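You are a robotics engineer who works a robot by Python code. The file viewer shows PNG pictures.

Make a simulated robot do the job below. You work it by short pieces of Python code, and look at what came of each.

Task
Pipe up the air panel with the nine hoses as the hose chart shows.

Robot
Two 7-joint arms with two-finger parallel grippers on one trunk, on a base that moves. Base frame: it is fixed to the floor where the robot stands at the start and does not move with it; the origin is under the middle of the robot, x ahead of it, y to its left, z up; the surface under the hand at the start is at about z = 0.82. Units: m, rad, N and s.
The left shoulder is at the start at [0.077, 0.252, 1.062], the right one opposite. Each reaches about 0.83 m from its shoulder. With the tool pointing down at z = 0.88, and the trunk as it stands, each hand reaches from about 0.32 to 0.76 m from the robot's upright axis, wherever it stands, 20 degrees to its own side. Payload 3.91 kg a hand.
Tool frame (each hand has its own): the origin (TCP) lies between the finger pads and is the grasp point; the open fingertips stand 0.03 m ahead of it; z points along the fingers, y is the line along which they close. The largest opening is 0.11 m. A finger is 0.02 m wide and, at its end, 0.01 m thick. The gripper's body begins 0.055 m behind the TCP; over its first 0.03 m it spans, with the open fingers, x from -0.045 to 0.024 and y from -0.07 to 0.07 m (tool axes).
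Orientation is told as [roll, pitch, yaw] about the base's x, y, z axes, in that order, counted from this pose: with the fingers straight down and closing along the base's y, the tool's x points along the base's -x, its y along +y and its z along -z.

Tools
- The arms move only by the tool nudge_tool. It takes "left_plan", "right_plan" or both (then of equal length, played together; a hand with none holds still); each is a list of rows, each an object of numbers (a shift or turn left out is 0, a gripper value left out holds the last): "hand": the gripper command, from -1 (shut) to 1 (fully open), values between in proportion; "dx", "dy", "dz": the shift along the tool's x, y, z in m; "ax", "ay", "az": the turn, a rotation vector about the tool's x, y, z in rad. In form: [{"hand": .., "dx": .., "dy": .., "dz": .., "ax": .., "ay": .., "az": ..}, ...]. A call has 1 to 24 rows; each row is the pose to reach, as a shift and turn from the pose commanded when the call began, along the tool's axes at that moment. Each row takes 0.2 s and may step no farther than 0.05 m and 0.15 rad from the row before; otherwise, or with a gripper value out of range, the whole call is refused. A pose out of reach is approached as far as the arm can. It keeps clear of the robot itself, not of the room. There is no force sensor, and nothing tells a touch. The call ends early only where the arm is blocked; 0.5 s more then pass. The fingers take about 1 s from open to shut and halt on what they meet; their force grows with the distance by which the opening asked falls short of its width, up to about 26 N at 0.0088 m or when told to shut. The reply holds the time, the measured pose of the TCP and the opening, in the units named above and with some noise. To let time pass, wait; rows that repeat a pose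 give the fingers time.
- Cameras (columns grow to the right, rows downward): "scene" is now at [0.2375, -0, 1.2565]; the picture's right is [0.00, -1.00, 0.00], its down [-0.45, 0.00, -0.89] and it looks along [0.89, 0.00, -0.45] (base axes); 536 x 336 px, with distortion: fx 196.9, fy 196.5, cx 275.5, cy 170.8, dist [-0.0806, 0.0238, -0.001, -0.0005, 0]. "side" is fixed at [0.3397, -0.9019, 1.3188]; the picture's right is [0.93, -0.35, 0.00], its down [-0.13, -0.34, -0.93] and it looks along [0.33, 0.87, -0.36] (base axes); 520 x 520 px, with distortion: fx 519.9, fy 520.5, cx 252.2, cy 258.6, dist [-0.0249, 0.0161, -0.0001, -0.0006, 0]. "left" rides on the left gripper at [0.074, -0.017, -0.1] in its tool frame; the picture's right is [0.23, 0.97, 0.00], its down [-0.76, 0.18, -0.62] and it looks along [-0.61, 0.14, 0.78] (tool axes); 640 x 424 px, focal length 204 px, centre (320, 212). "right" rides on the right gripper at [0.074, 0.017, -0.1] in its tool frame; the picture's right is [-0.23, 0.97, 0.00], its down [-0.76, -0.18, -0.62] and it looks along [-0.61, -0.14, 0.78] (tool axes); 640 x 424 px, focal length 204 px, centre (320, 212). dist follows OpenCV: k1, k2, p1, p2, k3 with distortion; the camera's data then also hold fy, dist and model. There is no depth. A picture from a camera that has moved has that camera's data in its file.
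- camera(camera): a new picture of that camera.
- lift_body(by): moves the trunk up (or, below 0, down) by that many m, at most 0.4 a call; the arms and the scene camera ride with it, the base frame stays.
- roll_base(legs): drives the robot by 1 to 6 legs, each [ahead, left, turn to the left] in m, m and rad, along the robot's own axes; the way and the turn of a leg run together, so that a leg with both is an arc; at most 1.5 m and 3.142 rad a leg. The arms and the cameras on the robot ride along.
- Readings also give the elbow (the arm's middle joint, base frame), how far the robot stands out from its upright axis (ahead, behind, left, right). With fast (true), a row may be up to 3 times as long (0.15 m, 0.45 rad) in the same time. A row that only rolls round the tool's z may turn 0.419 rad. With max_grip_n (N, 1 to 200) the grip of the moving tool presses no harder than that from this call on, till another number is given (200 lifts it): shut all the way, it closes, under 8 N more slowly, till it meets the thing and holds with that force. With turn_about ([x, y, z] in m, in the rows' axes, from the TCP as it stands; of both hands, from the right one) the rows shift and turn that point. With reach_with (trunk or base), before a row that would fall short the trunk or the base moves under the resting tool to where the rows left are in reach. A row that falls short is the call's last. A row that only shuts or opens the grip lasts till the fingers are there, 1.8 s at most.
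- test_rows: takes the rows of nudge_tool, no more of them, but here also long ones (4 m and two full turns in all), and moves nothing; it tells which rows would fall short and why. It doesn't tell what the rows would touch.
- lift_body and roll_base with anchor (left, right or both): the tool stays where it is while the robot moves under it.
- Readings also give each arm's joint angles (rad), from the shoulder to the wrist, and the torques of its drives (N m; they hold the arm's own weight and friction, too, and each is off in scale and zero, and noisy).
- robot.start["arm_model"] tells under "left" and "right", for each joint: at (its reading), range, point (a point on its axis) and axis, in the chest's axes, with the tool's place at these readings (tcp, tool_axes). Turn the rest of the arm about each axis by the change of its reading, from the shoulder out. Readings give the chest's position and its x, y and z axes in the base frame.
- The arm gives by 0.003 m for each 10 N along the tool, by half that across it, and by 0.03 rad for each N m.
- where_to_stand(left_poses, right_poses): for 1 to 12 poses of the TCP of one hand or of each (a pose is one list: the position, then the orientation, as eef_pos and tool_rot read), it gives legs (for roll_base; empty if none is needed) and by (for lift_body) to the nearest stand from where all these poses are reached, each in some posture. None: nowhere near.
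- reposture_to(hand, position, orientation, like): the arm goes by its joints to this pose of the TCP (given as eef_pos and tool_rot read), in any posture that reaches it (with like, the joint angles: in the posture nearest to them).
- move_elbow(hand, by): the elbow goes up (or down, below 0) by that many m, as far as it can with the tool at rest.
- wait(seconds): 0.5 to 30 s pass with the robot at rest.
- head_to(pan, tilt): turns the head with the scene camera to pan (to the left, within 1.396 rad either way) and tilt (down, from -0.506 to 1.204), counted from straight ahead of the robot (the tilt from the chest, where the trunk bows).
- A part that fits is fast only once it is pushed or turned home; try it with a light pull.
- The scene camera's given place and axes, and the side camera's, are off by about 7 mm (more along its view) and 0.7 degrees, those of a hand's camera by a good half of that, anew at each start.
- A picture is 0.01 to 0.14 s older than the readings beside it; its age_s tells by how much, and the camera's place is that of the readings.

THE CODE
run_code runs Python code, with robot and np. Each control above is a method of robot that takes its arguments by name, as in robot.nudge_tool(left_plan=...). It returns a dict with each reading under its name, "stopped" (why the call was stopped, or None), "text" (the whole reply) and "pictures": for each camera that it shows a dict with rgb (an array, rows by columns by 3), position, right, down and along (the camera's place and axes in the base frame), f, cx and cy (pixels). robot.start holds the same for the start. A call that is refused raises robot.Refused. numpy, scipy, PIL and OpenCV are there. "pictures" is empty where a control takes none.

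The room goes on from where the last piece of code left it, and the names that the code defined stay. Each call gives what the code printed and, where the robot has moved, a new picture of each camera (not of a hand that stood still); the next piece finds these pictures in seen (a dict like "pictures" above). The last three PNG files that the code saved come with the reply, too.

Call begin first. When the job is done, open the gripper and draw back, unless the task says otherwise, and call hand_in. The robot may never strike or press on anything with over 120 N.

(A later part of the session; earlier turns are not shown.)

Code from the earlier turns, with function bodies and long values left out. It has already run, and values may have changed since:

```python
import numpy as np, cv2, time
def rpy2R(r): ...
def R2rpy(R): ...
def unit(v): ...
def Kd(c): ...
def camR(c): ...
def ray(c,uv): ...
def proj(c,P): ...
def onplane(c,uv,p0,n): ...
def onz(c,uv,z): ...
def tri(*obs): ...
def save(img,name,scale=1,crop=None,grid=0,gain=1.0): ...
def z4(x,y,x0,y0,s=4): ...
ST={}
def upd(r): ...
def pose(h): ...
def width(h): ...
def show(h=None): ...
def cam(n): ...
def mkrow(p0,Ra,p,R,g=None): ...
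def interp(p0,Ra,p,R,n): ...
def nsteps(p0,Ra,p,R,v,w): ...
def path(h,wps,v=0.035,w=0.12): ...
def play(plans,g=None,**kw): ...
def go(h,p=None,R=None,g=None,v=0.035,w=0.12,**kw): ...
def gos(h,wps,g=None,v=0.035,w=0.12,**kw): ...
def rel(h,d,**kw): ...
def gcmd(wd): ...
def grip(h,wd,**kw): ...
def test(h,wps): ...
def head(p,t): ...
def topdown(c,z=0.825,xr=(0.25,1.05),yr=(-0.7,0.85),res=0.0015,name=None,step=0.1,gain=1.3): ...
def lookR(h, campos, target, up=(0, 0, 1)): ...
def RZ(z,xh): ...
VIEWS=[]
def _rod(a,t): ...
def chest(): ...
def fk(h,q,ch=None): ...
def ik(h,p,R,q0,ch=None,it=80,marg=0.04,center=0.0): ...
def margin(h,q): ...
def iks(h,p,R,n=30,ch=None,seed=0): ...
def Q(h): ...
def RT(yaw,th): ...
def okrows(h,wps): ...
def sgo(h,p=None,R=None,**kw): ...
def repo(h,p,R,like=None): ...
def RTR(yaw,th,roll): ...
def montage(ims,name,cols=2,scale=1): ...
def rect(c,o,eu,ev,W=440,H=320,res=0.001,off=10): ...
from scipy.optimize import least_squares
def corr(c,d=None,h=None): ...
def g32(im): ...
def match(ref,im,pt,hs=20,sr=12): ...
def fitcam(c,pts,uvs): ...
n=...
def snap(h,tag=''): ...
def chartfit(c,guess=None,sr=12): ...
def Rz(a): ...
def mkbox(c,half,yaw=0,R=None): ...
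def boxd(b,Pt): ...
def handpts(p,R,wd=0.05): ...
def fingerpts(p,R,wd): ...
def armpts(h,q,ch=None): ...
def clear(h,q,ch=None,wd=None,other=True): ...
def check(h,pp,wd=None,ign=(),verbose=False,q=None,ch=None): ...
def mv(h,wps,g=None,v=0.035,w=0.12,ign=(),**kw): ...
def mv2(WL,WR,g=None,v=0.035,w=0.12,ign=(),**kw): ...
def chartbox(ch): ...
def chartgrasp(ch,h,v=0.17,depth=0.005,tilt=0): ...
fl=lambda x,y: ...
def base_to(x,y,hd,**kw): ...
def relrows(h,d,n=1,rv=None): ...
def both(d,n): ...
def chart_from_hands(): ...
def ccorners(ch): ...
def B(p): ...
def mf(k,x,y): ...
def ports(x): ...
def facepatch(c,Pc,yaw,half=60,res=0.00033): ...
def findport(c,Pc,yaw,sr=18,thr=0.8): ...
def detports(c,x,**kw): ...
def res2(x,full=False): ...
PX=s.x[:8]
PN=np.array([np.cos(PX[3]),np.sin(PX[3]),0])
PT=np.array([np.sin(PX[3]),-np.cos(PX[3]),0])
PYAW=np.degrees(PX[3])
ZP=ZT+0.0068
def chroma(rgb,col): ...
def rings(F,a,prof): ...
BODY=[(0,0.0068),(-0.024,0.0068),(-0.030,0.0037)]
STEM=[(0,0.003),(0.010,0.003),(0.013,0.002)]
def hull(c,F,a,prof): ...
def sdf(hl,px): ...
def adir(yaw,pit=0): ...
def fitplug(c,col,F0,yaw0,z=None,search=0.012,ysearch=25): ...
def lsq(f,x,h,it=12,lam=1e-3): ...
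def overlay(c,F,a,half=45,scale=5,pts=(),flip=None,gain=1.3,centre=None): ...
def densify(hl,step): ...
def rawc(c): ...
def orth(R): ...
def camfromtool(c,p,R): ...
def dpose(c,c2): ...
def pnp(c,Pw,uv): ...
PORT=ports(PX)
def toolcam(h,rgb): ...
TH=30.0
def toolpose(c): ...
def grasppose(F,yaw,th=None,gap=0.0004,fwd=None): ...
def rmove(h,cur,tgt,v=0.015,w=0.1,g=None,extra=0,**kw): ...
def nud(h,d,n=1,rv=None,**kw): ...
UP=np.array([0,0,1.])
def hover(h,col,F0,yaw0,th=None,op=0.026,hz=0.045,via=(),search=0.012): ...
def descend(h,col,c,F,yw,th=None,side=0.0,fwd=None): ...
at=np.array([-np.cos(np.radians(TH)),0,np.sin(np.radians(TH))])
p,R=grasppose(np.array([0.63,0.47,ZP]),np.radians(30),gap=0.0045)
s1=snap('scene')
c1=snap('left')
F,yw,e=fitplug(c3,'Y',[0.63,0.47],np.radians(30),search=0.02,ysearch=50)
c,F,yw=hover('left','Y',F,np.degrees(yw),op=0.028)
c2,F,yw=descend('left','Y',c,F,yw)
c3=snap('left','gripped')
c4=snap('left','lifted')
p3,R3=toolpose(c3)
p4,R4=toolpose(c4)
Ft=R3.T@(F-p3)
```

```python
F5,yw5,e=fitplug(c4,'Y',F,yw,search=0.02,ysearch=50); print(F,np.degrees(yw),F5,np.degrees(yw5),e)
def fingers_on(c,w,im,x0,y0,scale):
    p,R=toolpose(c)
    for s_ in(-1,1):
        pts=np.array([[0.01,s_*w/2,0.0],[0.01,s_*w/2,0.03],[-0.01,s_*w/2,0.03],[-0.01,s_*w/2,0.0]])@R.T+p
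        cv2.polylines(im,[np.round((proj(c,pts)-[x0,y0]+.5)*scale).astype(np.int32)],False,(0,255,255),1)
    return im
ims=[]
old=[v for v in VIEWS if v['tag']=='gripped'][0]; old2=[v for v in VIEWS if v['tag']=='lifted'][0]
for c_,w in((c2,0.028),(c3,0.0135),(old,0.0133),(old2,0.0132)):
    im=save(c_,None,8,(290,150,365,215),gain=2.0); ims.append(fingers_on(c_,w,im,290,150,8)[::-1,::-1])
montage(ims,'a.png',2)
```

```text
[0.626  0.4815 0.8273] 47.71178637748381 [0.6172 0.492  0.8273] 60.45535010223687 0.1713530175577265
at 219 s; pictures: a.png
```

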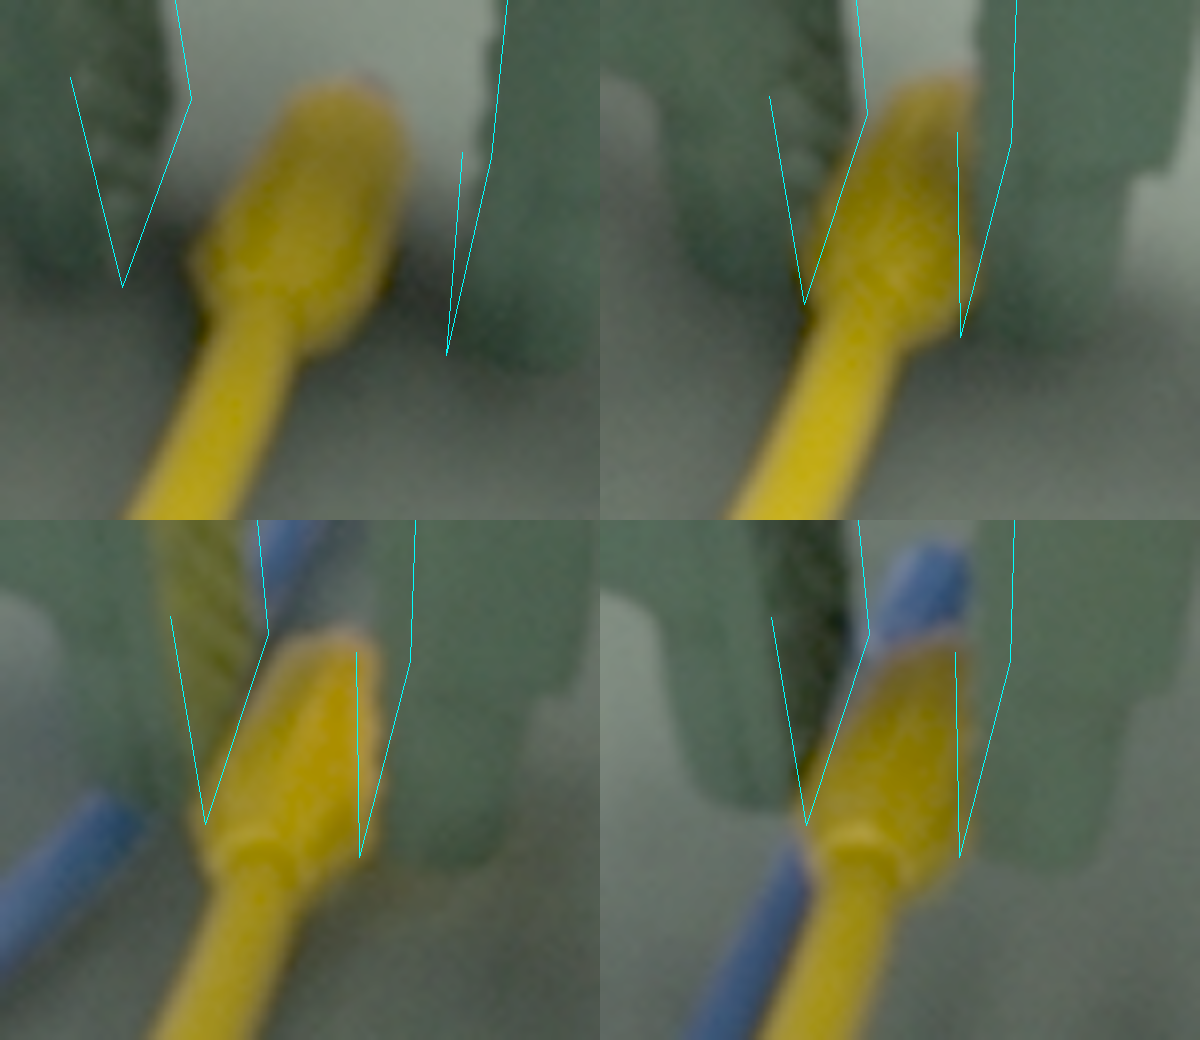

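```python
grip('left',0.028)
c,F,yw=hover('left','Y',F5,np.degrees(yw5),op=0.028)
c2,F,yw=descend('left','Y',c,F,yw)
seq=[c2]; ws=[]
ws.append(grip('left',0.0)); seq.append(snap('left'))
upd(robot.wait(seconds=1.0)); ws.append(width('left')); seq.append(snap('left'))
for d in(0.004,0.008,0.02):
    nud('left',[0,0,d],2); ws.append(width('left')); seq.append(snap('left'))
print(ws)
montage([save(c_,None,6,(290,140,365,215),gain=2.0)[::-1,::-1] for c_ in seq],'a.png',3)
```

```text
plug [0.6166 0.4913 0.8273] 60.3 err 0.18 q [ 2.492  0.782 -2.042  1.981  1.321 -1.618  2.286]
plug [0.6181 0.494  0.8273] 59.0 err 0.2
at [-0.0014 -0.0005 -0.    ] [-0.0015 -0.0008 -0.0022] dtorque [ 0.56 -0.29 -0.27 -0.08  0.04 -0.22  0.01]
[0.0138, 0.0138, 0.0138, 0.0138, 0.0137]
at 226 s; pictures: scene, left, side, a.png
```

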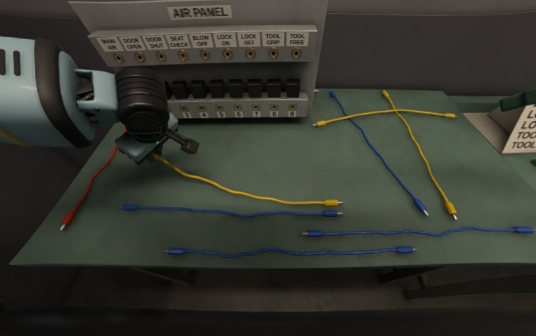

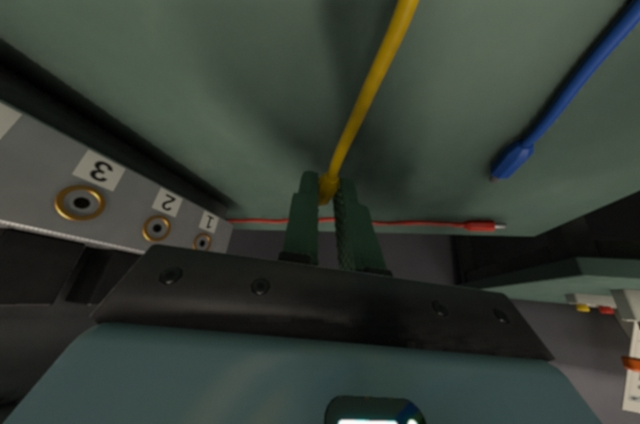

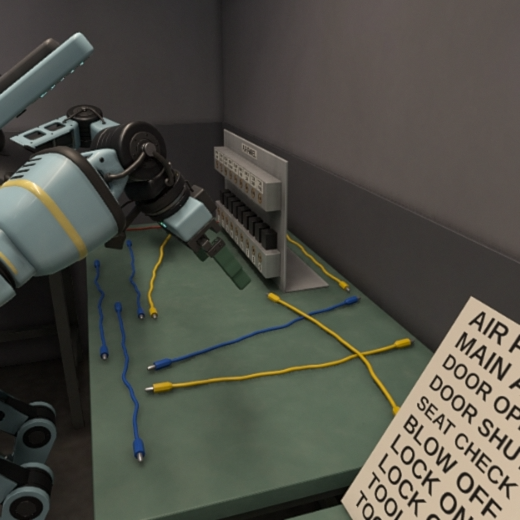

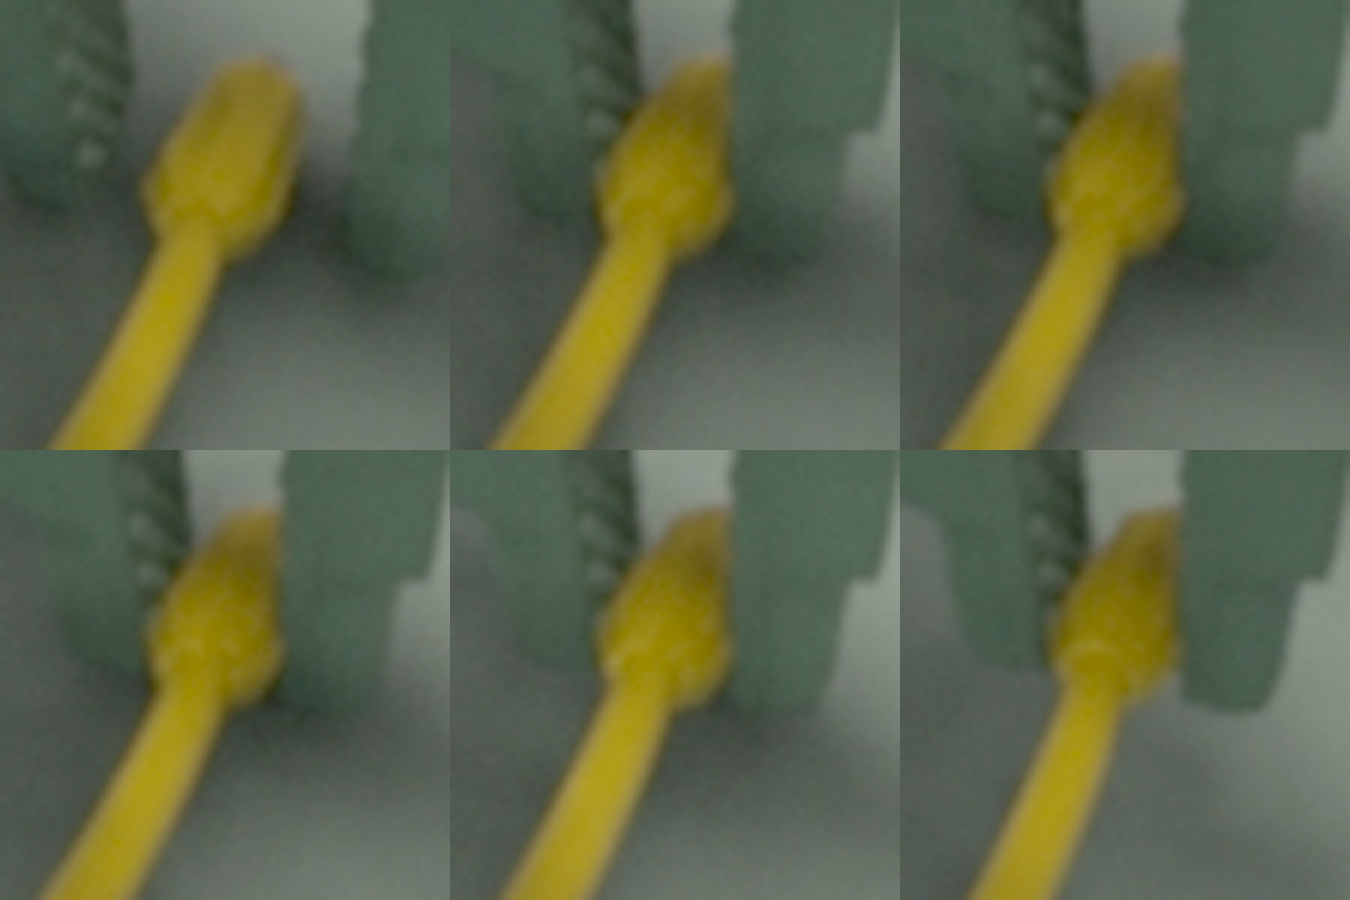

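```python
lib6 = r'''
def nomFt(th=None,fwd=None,gap=0.0004):
    p,R=grasppose(np.array([0,0,ZP]),0.0,th,gap,fwd); return R.T@(np.array([0,0,ZP])-p),R.T@np.array([1.,0,0])
def portpose(k,d,Ft,at,off=(0,0)):
    # tool pose that puts the plug's shoulder d before port k, its axis along the panel's normal
    yt=unit(np.array([0,1.,0])-at*at[1]); A=np.array([at,yt,np.cross(at,yt)]).T; Bm=np.array([PN,-PT,UP]).T; R=Bm@A.T
    return PORT[k]-d*PN+off[0]*PT+off[1]*UP-R@Ft,R
def relock(c,skip=()):
    cur=c
    for it in range(2):
        d={k:u for k,u in detports(cur,PX,sr=12,thr=0.85).items() if k not in skip}
        if len(d)==0: print('no ports seen'); return c
        ks=list(d); uv=np.array([d[k] for k in ks])
        f=lambda x:np.r_[((proj(corr(c,x),PORT[ks])-uv)/0.12).ravel(),x[:3]/0.0008,x[3:]/0.003]
        s=least_squares(f,np.zeros(6),x_scale=0.001,loss='cauchy',f_scale=2.0); cur=corr(c,s.x)
    cur['lock']=(len(ks),s.x,float(np.median(np.abs(s.fun[:-6]))*0.12)); return cur
def truetool(c):
    h=c['h']; t=toolcam(h,None); R=orth(camR(c))@orth(camR(t)).T; return c['position']-R@t['position'],R
def fingerhull(c,p,R,w,s):
    pts=np.array([[x,s*(w/2+t),z] for x in(-0.0102,0.0102) for t,z in((0.0003,0.0302),(0.0105,0.0302),(0.0003,-0.04),(0.016,0.008),(0.02,-0.04))])@R.T+p
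    return cv2.convexHull(proj(c,pts).astype(np.float32))[:,0]
def fitheld(views,col,p,R,w,Ft,at,prior=(0.003,0.0004,0.002,0.12,0.03)):
    # plug pose in the tool frame (p,R) from one or more pictures; x: along, side, up, pitch, yaw
    yt=np.array([0,1.,0]); ut=np.cross(at,yt)
    def pl(x):
        a=unit(at+x[3]*ut+x[4]*yt); return Ft+x[0]*at+x[1]*yt+x[2]*ut+0.016*(a-at),a
    x=np.zeros(5); As=[chroma(c['rgb'],col) for c in views]
    for it in range(3):
        F,a=pl(x); F=p+R@F; a=R@a; data=[]
        for c,A in zip(views,As):
            H,W=A.shape; hl=hull(c,F,a,BODY); lo=np.maximum(hl.min(0)-6,0).astype(int); hi=np.minimum(hl.max(0)+6,[W-1,H-1]).astype(int)
            px=np.stack(np.meshgrid(np.arange(lo[0],hi[0]+1),np.arange(lo[1],hi[1]+1)),-1).reshape(-1,2).astype(float)
            s=1 if (c['position']-p)@R[:,1]>0 else -1
            m=(np.abs(sdf(hl,px))<(4 if it==0 else 2.5))&(sdf(hull(c,F,a,[(-0.028,0.0045),(-0.045,0.007)]),px)>0.5)&(sdf(fingerhull(c,p,R,w,s),px)>1.8)
            if abs((c['position']-p)@R[:,1])<0.04: m&=sdf(fingerhull(c,p,R,w,-s),px)>1.0
            if (c['position']-F)@a>0: m&=sdf(hull(c,F,a,STEM),px)>1
            px=px[m]; data.append((c,px,A[px[:,1].astype(int),px[:,0].astype(int)],0.45 if c['h']=='right' else 0.6))
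        def f(x):
            F,a=pl(x); F=p+R@F; a=R@a
            return np.concatenate([1/(1+np.exp(sdf(hull(c,F,a,BODY),px)/b))-val for c,px,val,b in data if len(px)]+[0.3*x/np.array(prior)])
        x,e=lsq(f,x,[0.0002,0.0002,0.0002,0.01,0.01])
    F,a=pl(x); return F,a,x,e,[len(d[1]) for d in data]
def tiperr(k,F,a):
    d=F+0.013*a-PORT[k]; return np.array([d@PN,d@PT,d[2]])
'''
open('lib6.py','w').write(lib6); exec(lib6)
Ft,at=nomFt(); p,R=portpose(0,0.02,Ft,at)
mv('left',[(p-0.04*PN,R)],v=0.025); mv('left',(p,R),v=0.015); print(width('left')); show('left')
mv('right',[([0.60,0.2,0.97],RT(30,40)),([0.685,0.385,0.915],RT(55,45))],g=1); show('right')
cl=relock(snap('left')); cr=relock(snap('right')); print(cl['lock'],cr['lock'])
p,R=truetool(cl); F1,a1,x,e,n=fitheld([cl,cr],'Y',p,R,width('left'),Ft,at); print(x,e,n,tiperr(0,p+R@F1,R@a1),R@a1)
print('own only',fitheld([cl],'Y',p,R,width('left'),Ft,at)[2:])
montage([overlay(c_,p+R@F1,R@a1,half=40,scale=7,pts=[PORT[0]]) for c_ in(cl,cr)],'a.png')
```

```text
0.0137
left [0.7124, 0.5292, 0.9128] [0.0, -0.524, -0.053] w 0.0137 q [2.529, 1.019, -2.068, 1.714, 1.393, -0.988, 0.773] elbow [0.3633, 0.703, 1.126]
TOO NEAR right {'fing-blocks': -0.004}
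Traceback (most recent call last):
  File "code47", line 50, in <module>
    mv('right',[([0.60,0.2,0.97],RT(30,40)),([0.685,0.385,0.915],RT(55,45))],g=1); show('right')
    ~~^^^^^^^^^^^^^^^^^^^^^^^^^^^^^^^^^^^^^^^^^^^^^^^^^^^^^^^^^^^^^^^^^^^^^^^^^^^
RuntimeError: move not made
at 230 s; pictures: scene, left, side
```

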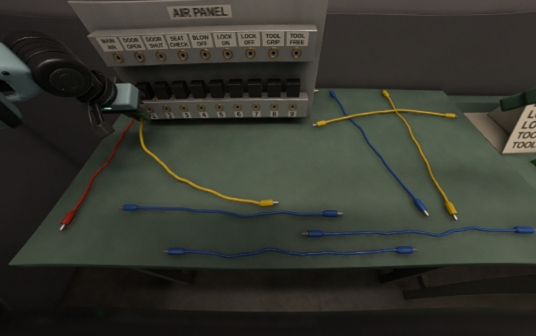

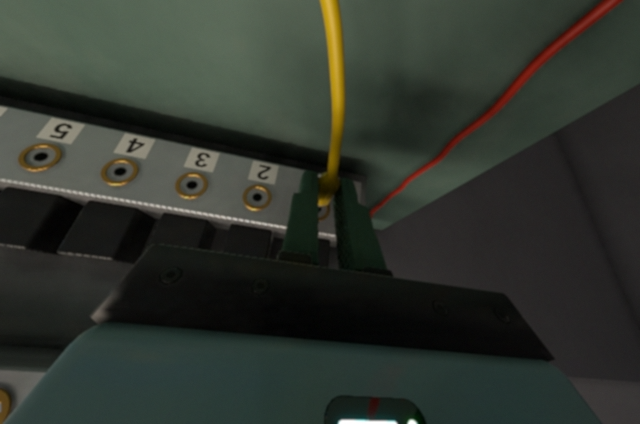

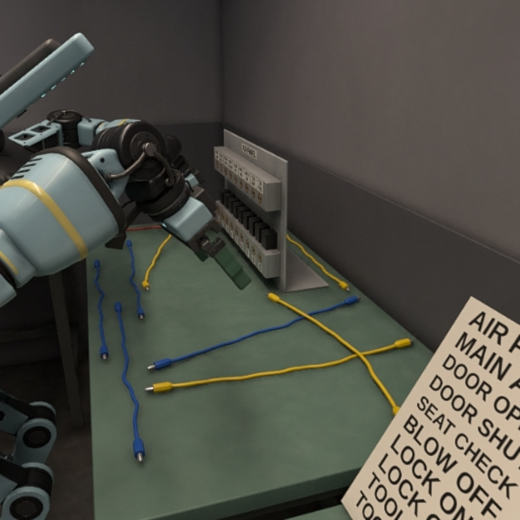

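```python
def obspose(k,h,side=0.13,yaw=75,th=48,back=0.085,dz=0.02):
    s=1 if h=='right' else -1
    return PORT[k]-back*PN+s*side*PT+dz*UP,RT(PYAW+s*yaw,th)
for side in(0.13,0.16,0.19):
    W=[(np.array([0.60,0.15,0.97]),RT(40,40)),obspose(0,'right',side)]
    if okrows('right',W): break
print(side)
mv('right',W,g=gcmd(0.05)); show('right')
def measure(h,col,k,Ft,at,obs=None,name='a.png'):
    vs=[relock(snap(h))]+([relock(snap(obs))] if obs else []); p,R=truetool(vs[0])
    F1,a1,x,e,n=fitheld(vs,col,p,R,width(h),Ft,at); aw=R@a1
    print('held',np.r_[x[:3]*1000,np.degrees(x[3:])].round(1),'err',round(e,2),n,'| tip mm (in,right,up)',(1000*tiperr(k,p+R@F1,aw)).round(1),'axis deg (right,up)',np.degrees([aw@PT,aw[2]]).round(1),'locks',[v.get('lock',(0,))[0] for v in vs],'w',width(h))
    if name: montage([overlay(c_,p+R@F1,aw,half=32,scale=7,pts=[PORT[k]],gain=1.6) for c_ in vs],name)
    return (p,R),F1,a1,vs
cur,F1,a1,vs=measure('left','Y',0,Ft,at,'right')
print('own only',fitheld(vs[:1],'Y',*cur,width('left'),Ft,at)[2:]); print([v['lock'] for v in vs])
```

```text
0.13
right [0.6659, 0.398, 0.9102] [0.003, -0.842, 1.26] w 0.0496 q [1.946, -0.164, -1.354, 1.012, 1.464, -0.855, -0.239] elbow [0.4566, 0.0053, 1.0116]
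held [-0.2  0.   1.3  0.4 -1.8] err 0.19 [103, 55] | tip mm (in,right,up) [-9.6  1.   1.8] axis deg (right,up) [1.9 0.4] locks [3, 2] w 0.0137
own only (array([ 0.0036,  0.0001, -0.0001, -0.0176,  0.005 ]), 0.19107898667287476, [95])
[(3, array([ 0.0004, -0.0004, -0.0012,  0.002 , -0.0017, -0.0035]), 0.038044704979753874), (2, array([-0.    , -0.0002, -0.0012,  0.0034,  0.0039, -0.0006]), 0.055533567951073344)]
at 234 s; pictures: scene, right, side, a.png
```

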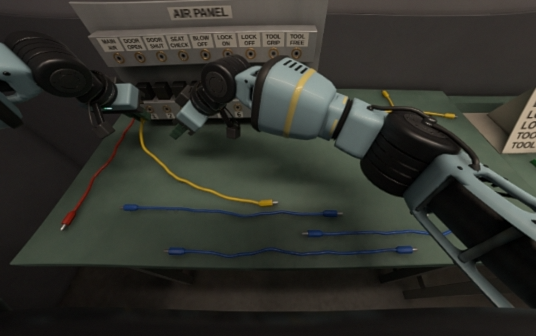

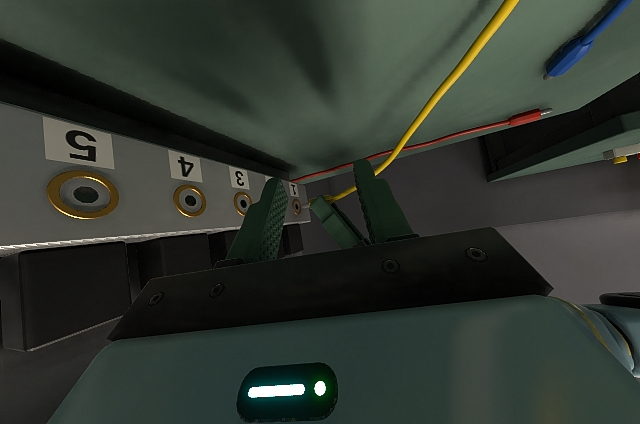

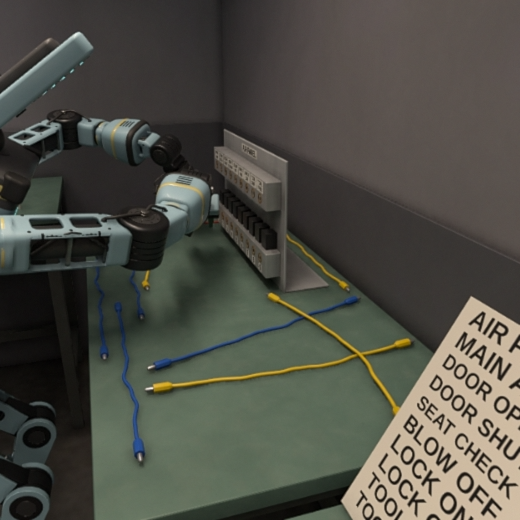

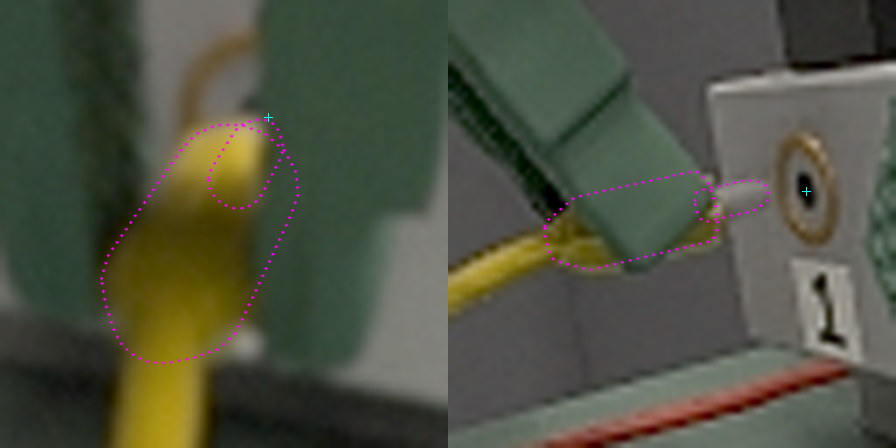

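```python
def force(h,t0,t1=None):
    t1=np.array(ST[h+'_joint torques']) if t1 is None else t1
    p,R,pts,axs=fk(h,Q(h)); J=np.cross(axs,p+0.03*R[:,2]-pts); w=np.array([1,1,1.3,1.3,3,3,3])
    F=np.linalg.lstsq(J*w[:,None],(t1-t0)*w,rcond=None)[0]; return np.array([F@PN,F@PT,F[2]])
def TQ(h): return np.array(ST[h+'_joint torques'])
def strip(c,k,half=20,scale=9):
    u=proj(c,PORT[k]-0.01*PN); im=save(c,None,scale,(u[0]-half,u[1]-half,u[0]+half,u[1]+half),gain=1.5); return im[::-1,::-1]
ims=[strip(vs[1],0)]
nud('left',0.007*PN-0.0007*PT-0.001*UP,2); t0=TQ('left')
cur,F1,a1,vs=measure('left','Y',0,Ft,at,'right',None); ims.append(strip(vs[1],0))
for i in range(3):
    nud('left',0.003*PN,1); print('force',force('left',t0).round(1))
    cur,F1,a1,vs=measure('left','Y',0,Ft,at,'right',None); ims.append(strip(vs[1],0))
    if force('left',t0)[0]>12: break
montage(ims,'a.png',3)
```

```text
no ports seen
held [ 1.5 -0.4  1.3 -1.2  1.7] err 0.2 [85, 57] | tip mm (in,right,up) [-1.5 -0.7 -0.6] axis deg (right,up) [-1.7 -1.2] locks [3, 0] w 0.0137
force [-1.3  0.1  1.2]
no ports seen
held [ 2.2  0.1  0.8 -1.5  7.3] err 0.24 [69, 50] | tip mm (in,right,up) [ 1.6 -4.9 -1.7] axis deg (right,up) [-7.2 -1.5] locks [3, 0] w 0.0137
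force [ 1.2 -1.8  0.1]
held [0.9 0.6 1.2 1.  9.9] err 0.27 [59, 35] | tip mm (in,right,up) [ 2.2 -6.   0.2] axis deg (right,up) [-9.5  0.9] locks [3, 1] w 0.0138
force [ 2.7 -2.3  0.6]
held [3.1 0.9 0.4 2.7 7.1] err 0.27 [68, 51] | tip mm (in,right,up) [ 7.6 -5.   0.3] axis deg (right,up) [-6.8  2.4] locks [3, 1] w 0.0137
at 237 s; pictures: scene, left, side, a.png
```

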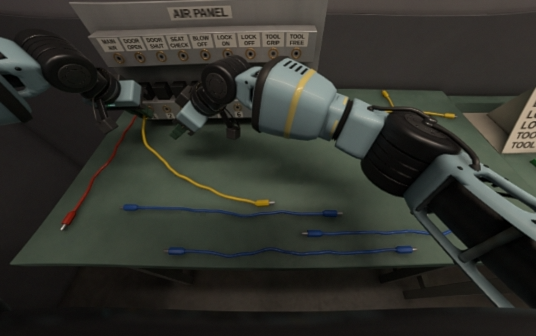

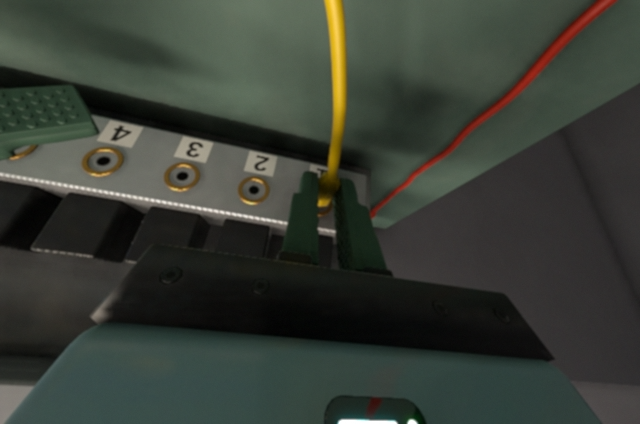

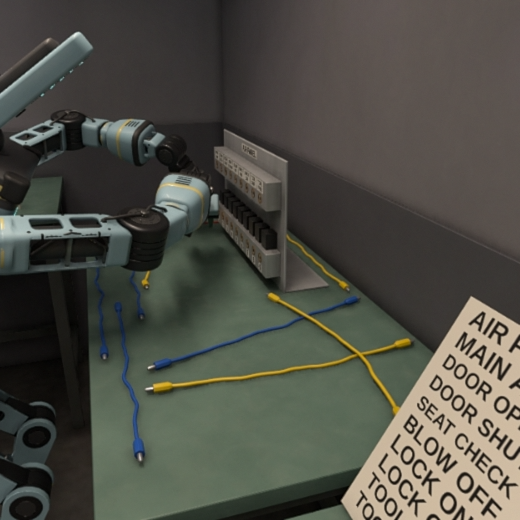

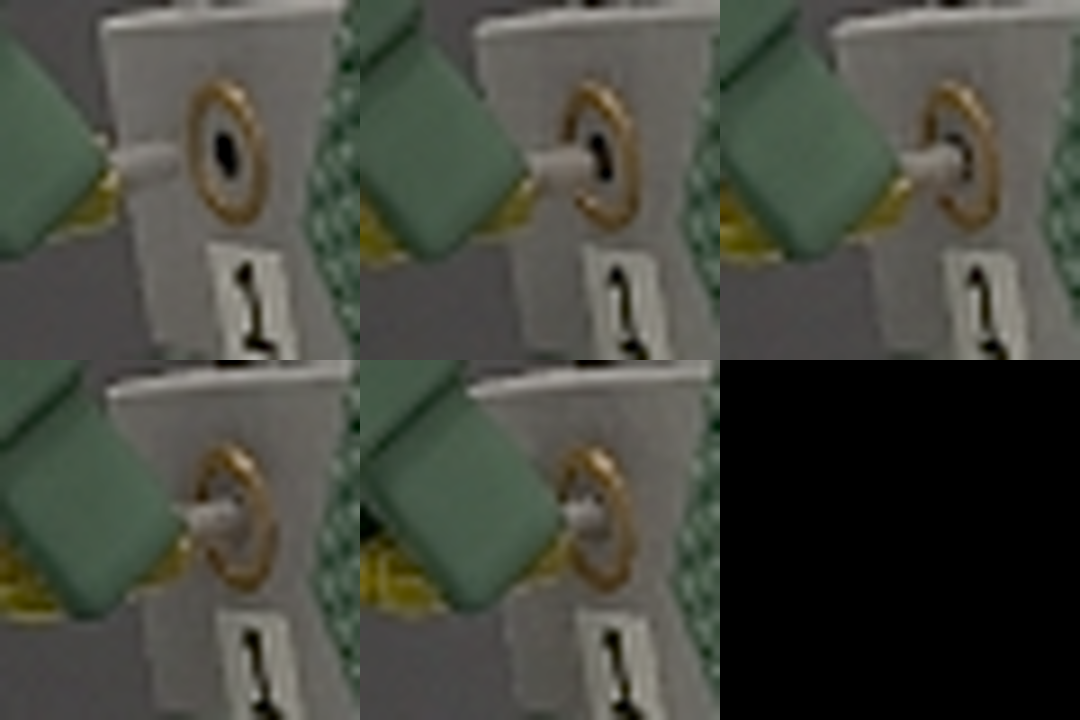

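```python
ims=[]; Fi=Ft+0.0005*at
def depth(h,k,Ft,at):
    c=relock(snap(h),skip=(k,)); p,R=truetool(c); return c,1000*tiperr(k,p+R@Ft,R@at)
print(depth('left',0,Fi,at)[1])
for i in range(7):
    nud('left',0.002*PN,1); f=force('left',t0); c,d=depth('left',0,Fi,at); print('force',f.round(1),d.round(1),width('left'))
    ims.append(strip(snap('right'),0,half=24,scale=7))
    if f[0]>20: break
montage(ims,'a.png',4)
```

```text
[ 5.3511 -0.4326 -1.5454]
force [ 2.6 -2.4  0.8] [ 6.7 -0.5 -1.5] 0.0137
force [ 5.3 -2.2  1.2] [ 7.4 -0.5 -1.3] 0.0137
force [ 8.7 -0.8  1. ] [ 7.8 -0.5 -1.1] 0.0137
force [11.8 -1.8  0.9] [ 9.  -0.3 -1.3] 0.0137
force [ 9.8 -1.7  1.2] [12.  -0.3 -1.2] 0.0137
force [11.8 -2.   1.2] [13.5 -0.2 -1.4] 0.0137
force [12.6 -0.7  0.6] [13.6 -0.2 -1.4] 0.0137
at 240 s; pictures: scene, left, side, a.png
```

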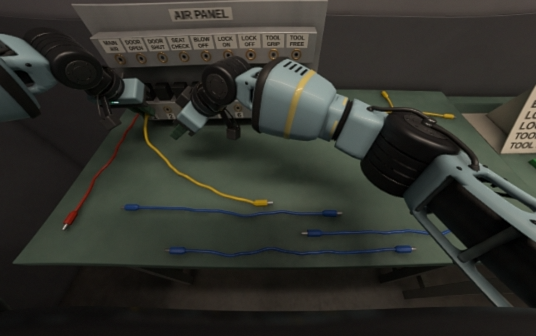

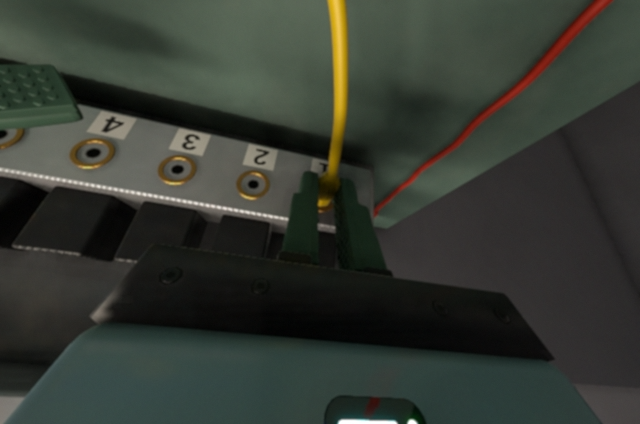

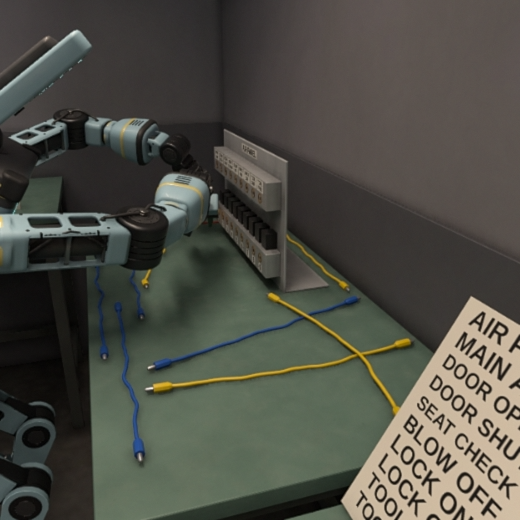

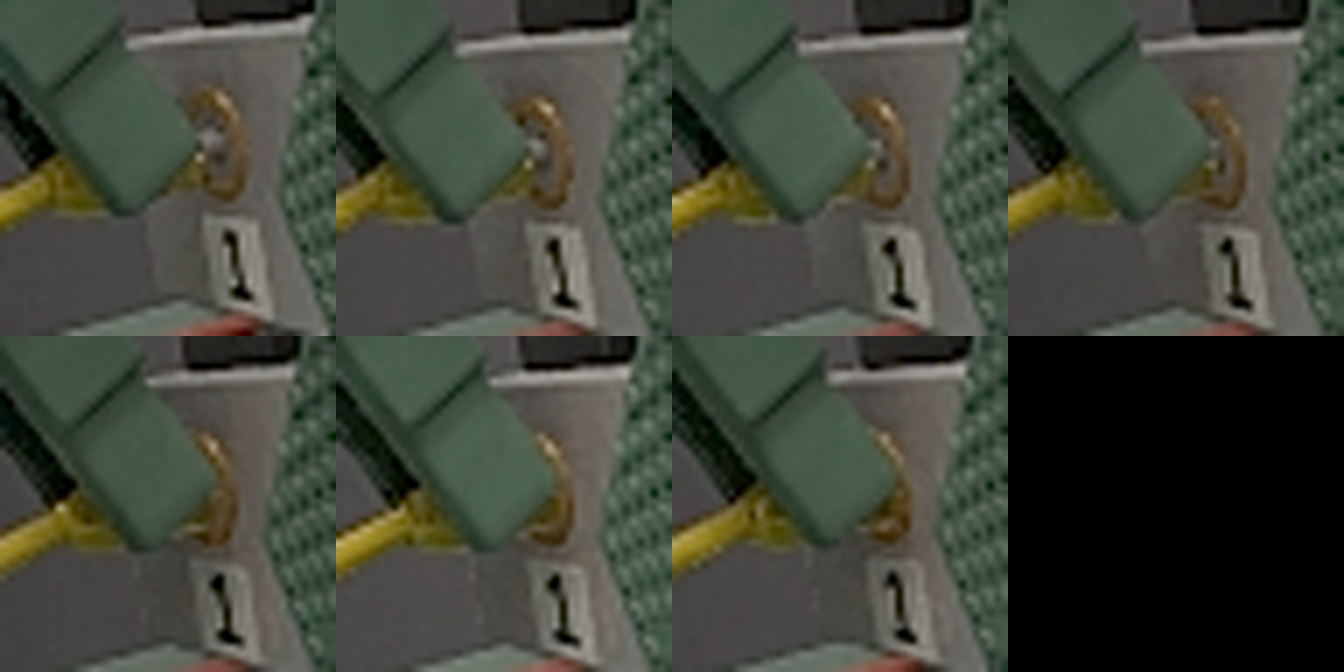

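```python
for i in range(2):
    nud('left',0.002*PN,1); f=force('left',t0); c,d=depth('left',0,Fi,at); print('force',f.round(1),d.round(1),width('left'))
ims=[strip(snap('right'),0,half=24,scale=7)]
for s_ in(0.006,0.003,0.002,0.002):
    nud('left',-s_*PN,1); f=force('left',t0); c,d=depth('left',0,Fi,at); print('back',s_,'force',f.round(1),d.round(1),width('left'))
    ims.append(strip(snap('right'),0,half=24,scale=7))
    if f[0]<-4: break
montage(ims,'a.png',4)
```

```text
force [17.6 -2.3 -0.7] [13.6 -0.2 -1.4] 0.0137
force [21.8 -2.  -1.1] [13.5 -0.2 -1.3] 0.0137
back 0.006 force [12.2 -0.4 -1.2] [13.6 -0.1 -1.3] 0.0137
back 0.003 force [3.6 0.1 0.2] [13.6 -0.1 -1.2] 0.0137
back 0.002 force [ 2.7  0.1 -1.9] [13.7 -0.1 -1.3] 0.0137
back 0.002 force [-6.3  0.1  1.4] [13.5 -0.1 -1.2] 0.0137
at 243 s; pictures: scene, side, a.png
```

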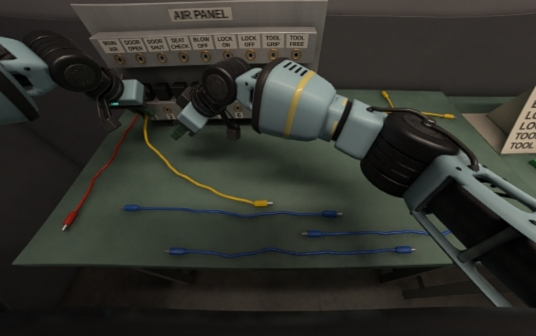

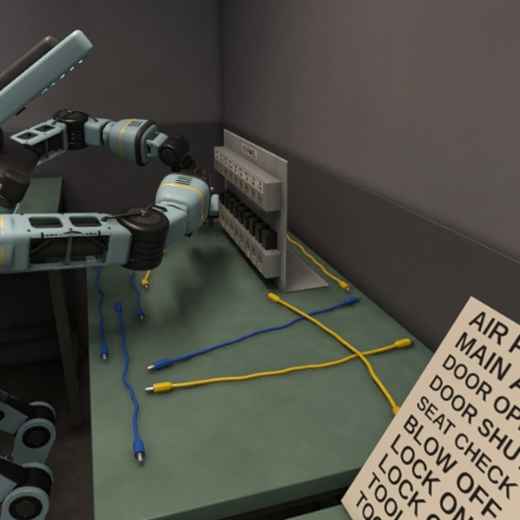

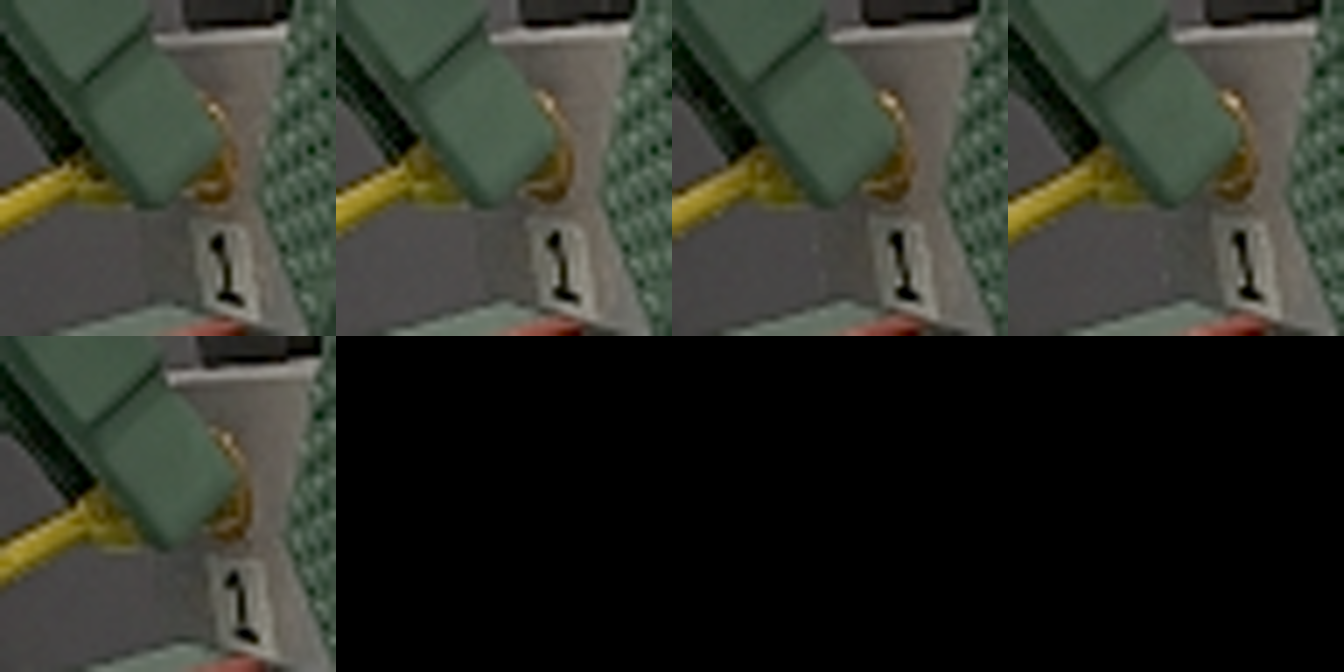

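```python
nud('left',0.002*PN,1); grip('left',0.03)
p,R=pose('left'); nud('left',-0.015*PN+0.035*UP,3); nud('left',-0.03*PN+0.02*UP,2)
cl=relock(snap('left'),skip=(0,)); cr=relock(snap('right'),skip=(0,))
montage([overlay(c_,PORT[0],PN,half=32,scale=8,gain=1.6) for c_ in(cl,cr)]+[strip(c_,0,32,8) for c_ in(cl,cr)],'a.png')
```

```text
no ports seen
at 246 s; pictures: scene, left, side, a.png
```

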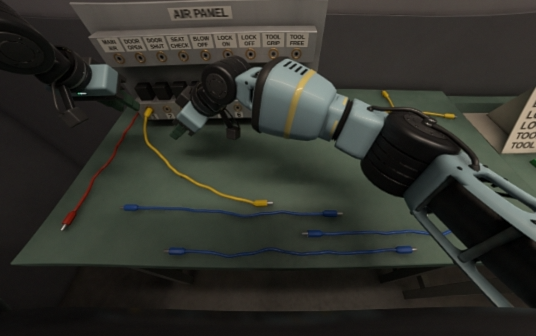

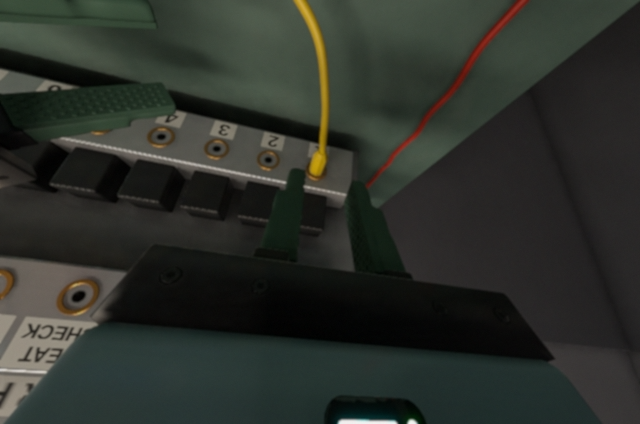

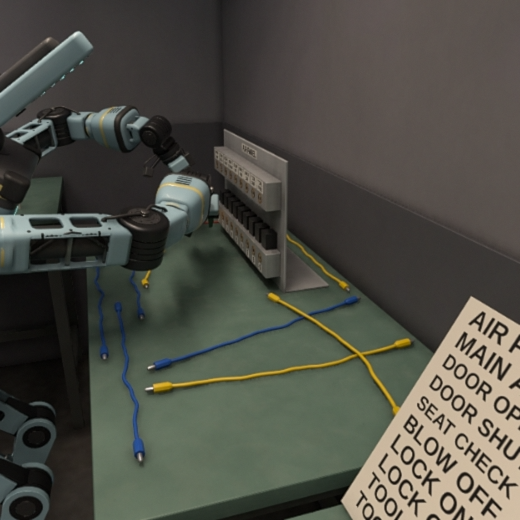

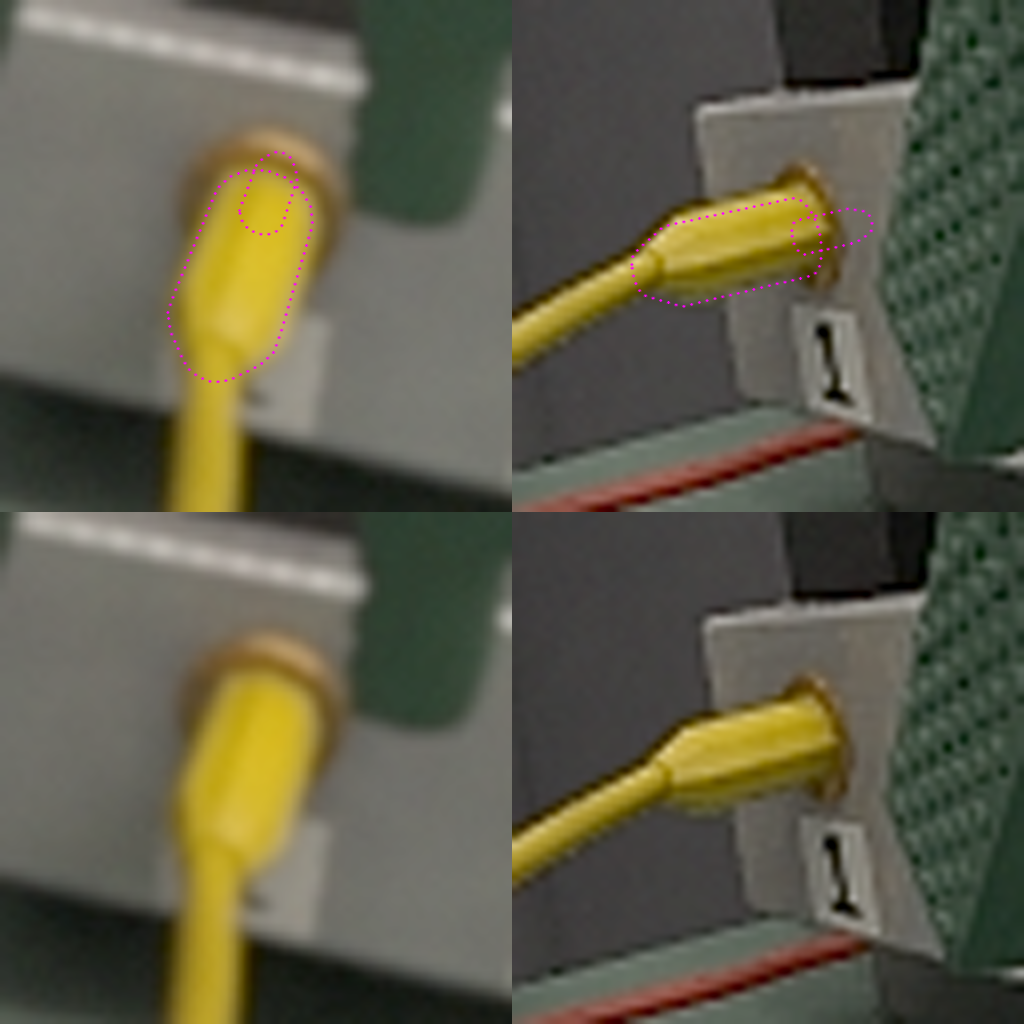

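```python
ZP=0.8278
def park(h):
    s=1 if h=='left' else -1; p,R=pose(h); tgt=B([0.47,s*0.33,1.05]); mid=p.copy(); mid[0]=min(p[0],0.62); mid[2]=max(p[2]+0.02,0.98)
    mv(h,[(mid,R),(tgt,RT(-s*25,35))])
park('right')
p,R=grasppose(np.array([0.458,0.652,ZP]),np.radians(178))
via=[(np.array([0.60,0.55,0.98]),RT(-60,30)),(np.array([0.52,0.62,0.94]),RT(-125,25))]
print(test('left',via+[(p+0.045*UP,R),(p,R)]))
c,F,yw=hover('left','R',[0.458,0.652],178,via=via,op=0.03); show('left')
save(overlay(c,F,adir(yw),half=60,scale=4),'a.png')
```

```text
every row is in reach
plug [0.4522 0.6497 0.8278] 178.0 err 0.06 q [ 2.257  1.312 -1.787  1.703  1.81  -1.967 -2.7  ]
left [0.4853, 0.6509, 0.8983] [-0.003, -0.527, 3.104] w 0.0303 q [2.257, 1.312, -1.787, 1.703, 1.81, -1.967, -2.7] elbow [0.2898, 0.7525, 1.0855]
at 257 s; pictures: scene, right, left, side, a.png
```

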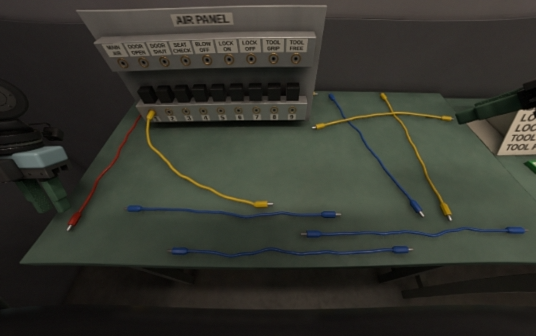

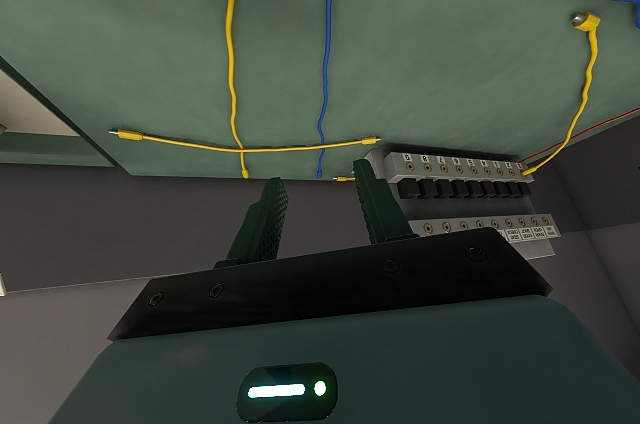

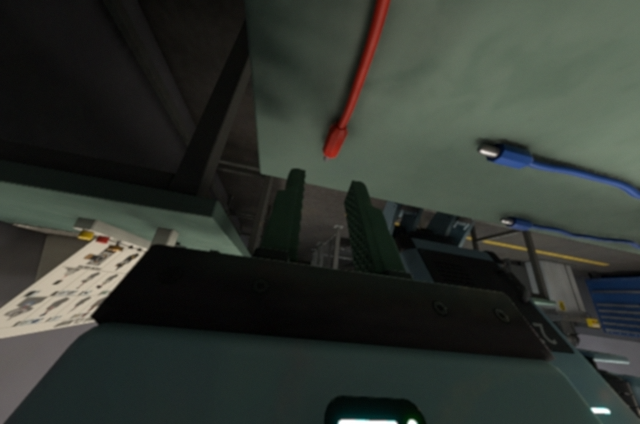

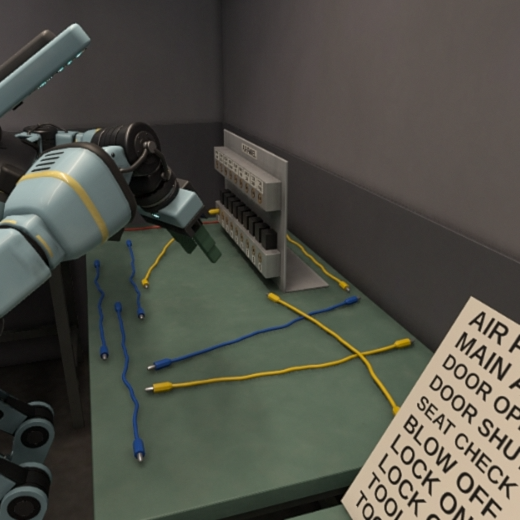

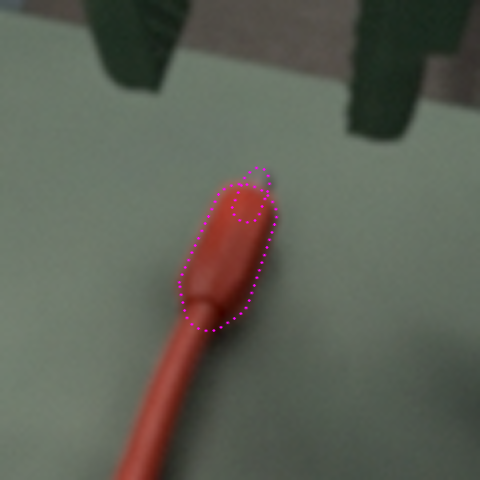

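```python
HELD={}
def take(h,col,c,F,yw,th=None,side=0.0,fwd=None,lift=0.03):
    c2,F,yw=descend(h,col,c,F,yw,th,side,fwd)
    w=grip(h,0.0); upd(robot.wait(seconds=0.5)); c3=snap(h,'gripped'); p3,R3=toolpose(c3)
    nud(h,[0,0,0.006],2); nud(h,[0,0,lift-0.006],3); c4=snap(h,'lifted'); print('width',w,width(h))
    Fn,an=nomFt(th,fwd); Ft=R3.T@(F-p3); Ft[1]=0; ut=np.cross(an,[0,1.,0]); d=Ft-Fn; print('by the table',(1000*np.array([d@an,d@ut])).round(1))
    Ft=Fn+0.6*d; p4,R4=toolpose(c4); F1,a1,x,e,n=fitheld([c4],col,p4,R4,width(h),Ft,an,prior=(0.001,0.0003,0.001,0.05,0.01))
    print('own fit',np.r_[x[:3]*1000,np.degrees(x[3:])].round(1),round(e,2),n)
    HELD[h]=(col,Ft,an,F1,a1)
    if not 0.0115<width(h)<0.0155: raise RuntimeError('bad grip')
    return overlay(c4,p4+R4@F1,R4@a1,half=32,scale=6,gain=1.6)
def plugpose(h,Fw,yaw,pit=0):
    col,Ft,an,_,_=HELD[h]; A=np.array([an,[0,1.,0],np.cross(an,[0,1.,0])]).T; a=adir(np.radians(yaw),np.radians(pit)); b=unit(np.cross(UP,a))
    R=np.array([a,b,np.cross(a,b)]).T@A.T; return np.array(Fw,float)-R@Ft,R
im=take('left','R',c,F,yw); save(im,'a.png')
W=[plugpose('left',[0.445,0.60,0.87],-140),plugpose('left',[0.49,0.53,0.88],-85),plugpose('left',[0.58,0.485,0.89],-35),portpose(1,0.06,*HELD['left'][1:3])]
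mv('left',W,v=0.025,w=0.1); print(width('left'))
```

```text
plug [0.4562 0.6508 0.8278] 178.4 err 0.13
at [ 0.0011 -0.0004  0.0003] [ 0.0025 -0.0015 -0.0004] dtorque [-0.16 -0.69  0.02  0.34  0.06  0.08  0.12]
width 0.0136 0.0136
by the table [ 1.  -0.5]
own fit [ 0.3  0.2  0.9 -3.6  0.1] 0.14 [87]
0.0137
at 269 s; pictures: scene, left, side, a.png
```

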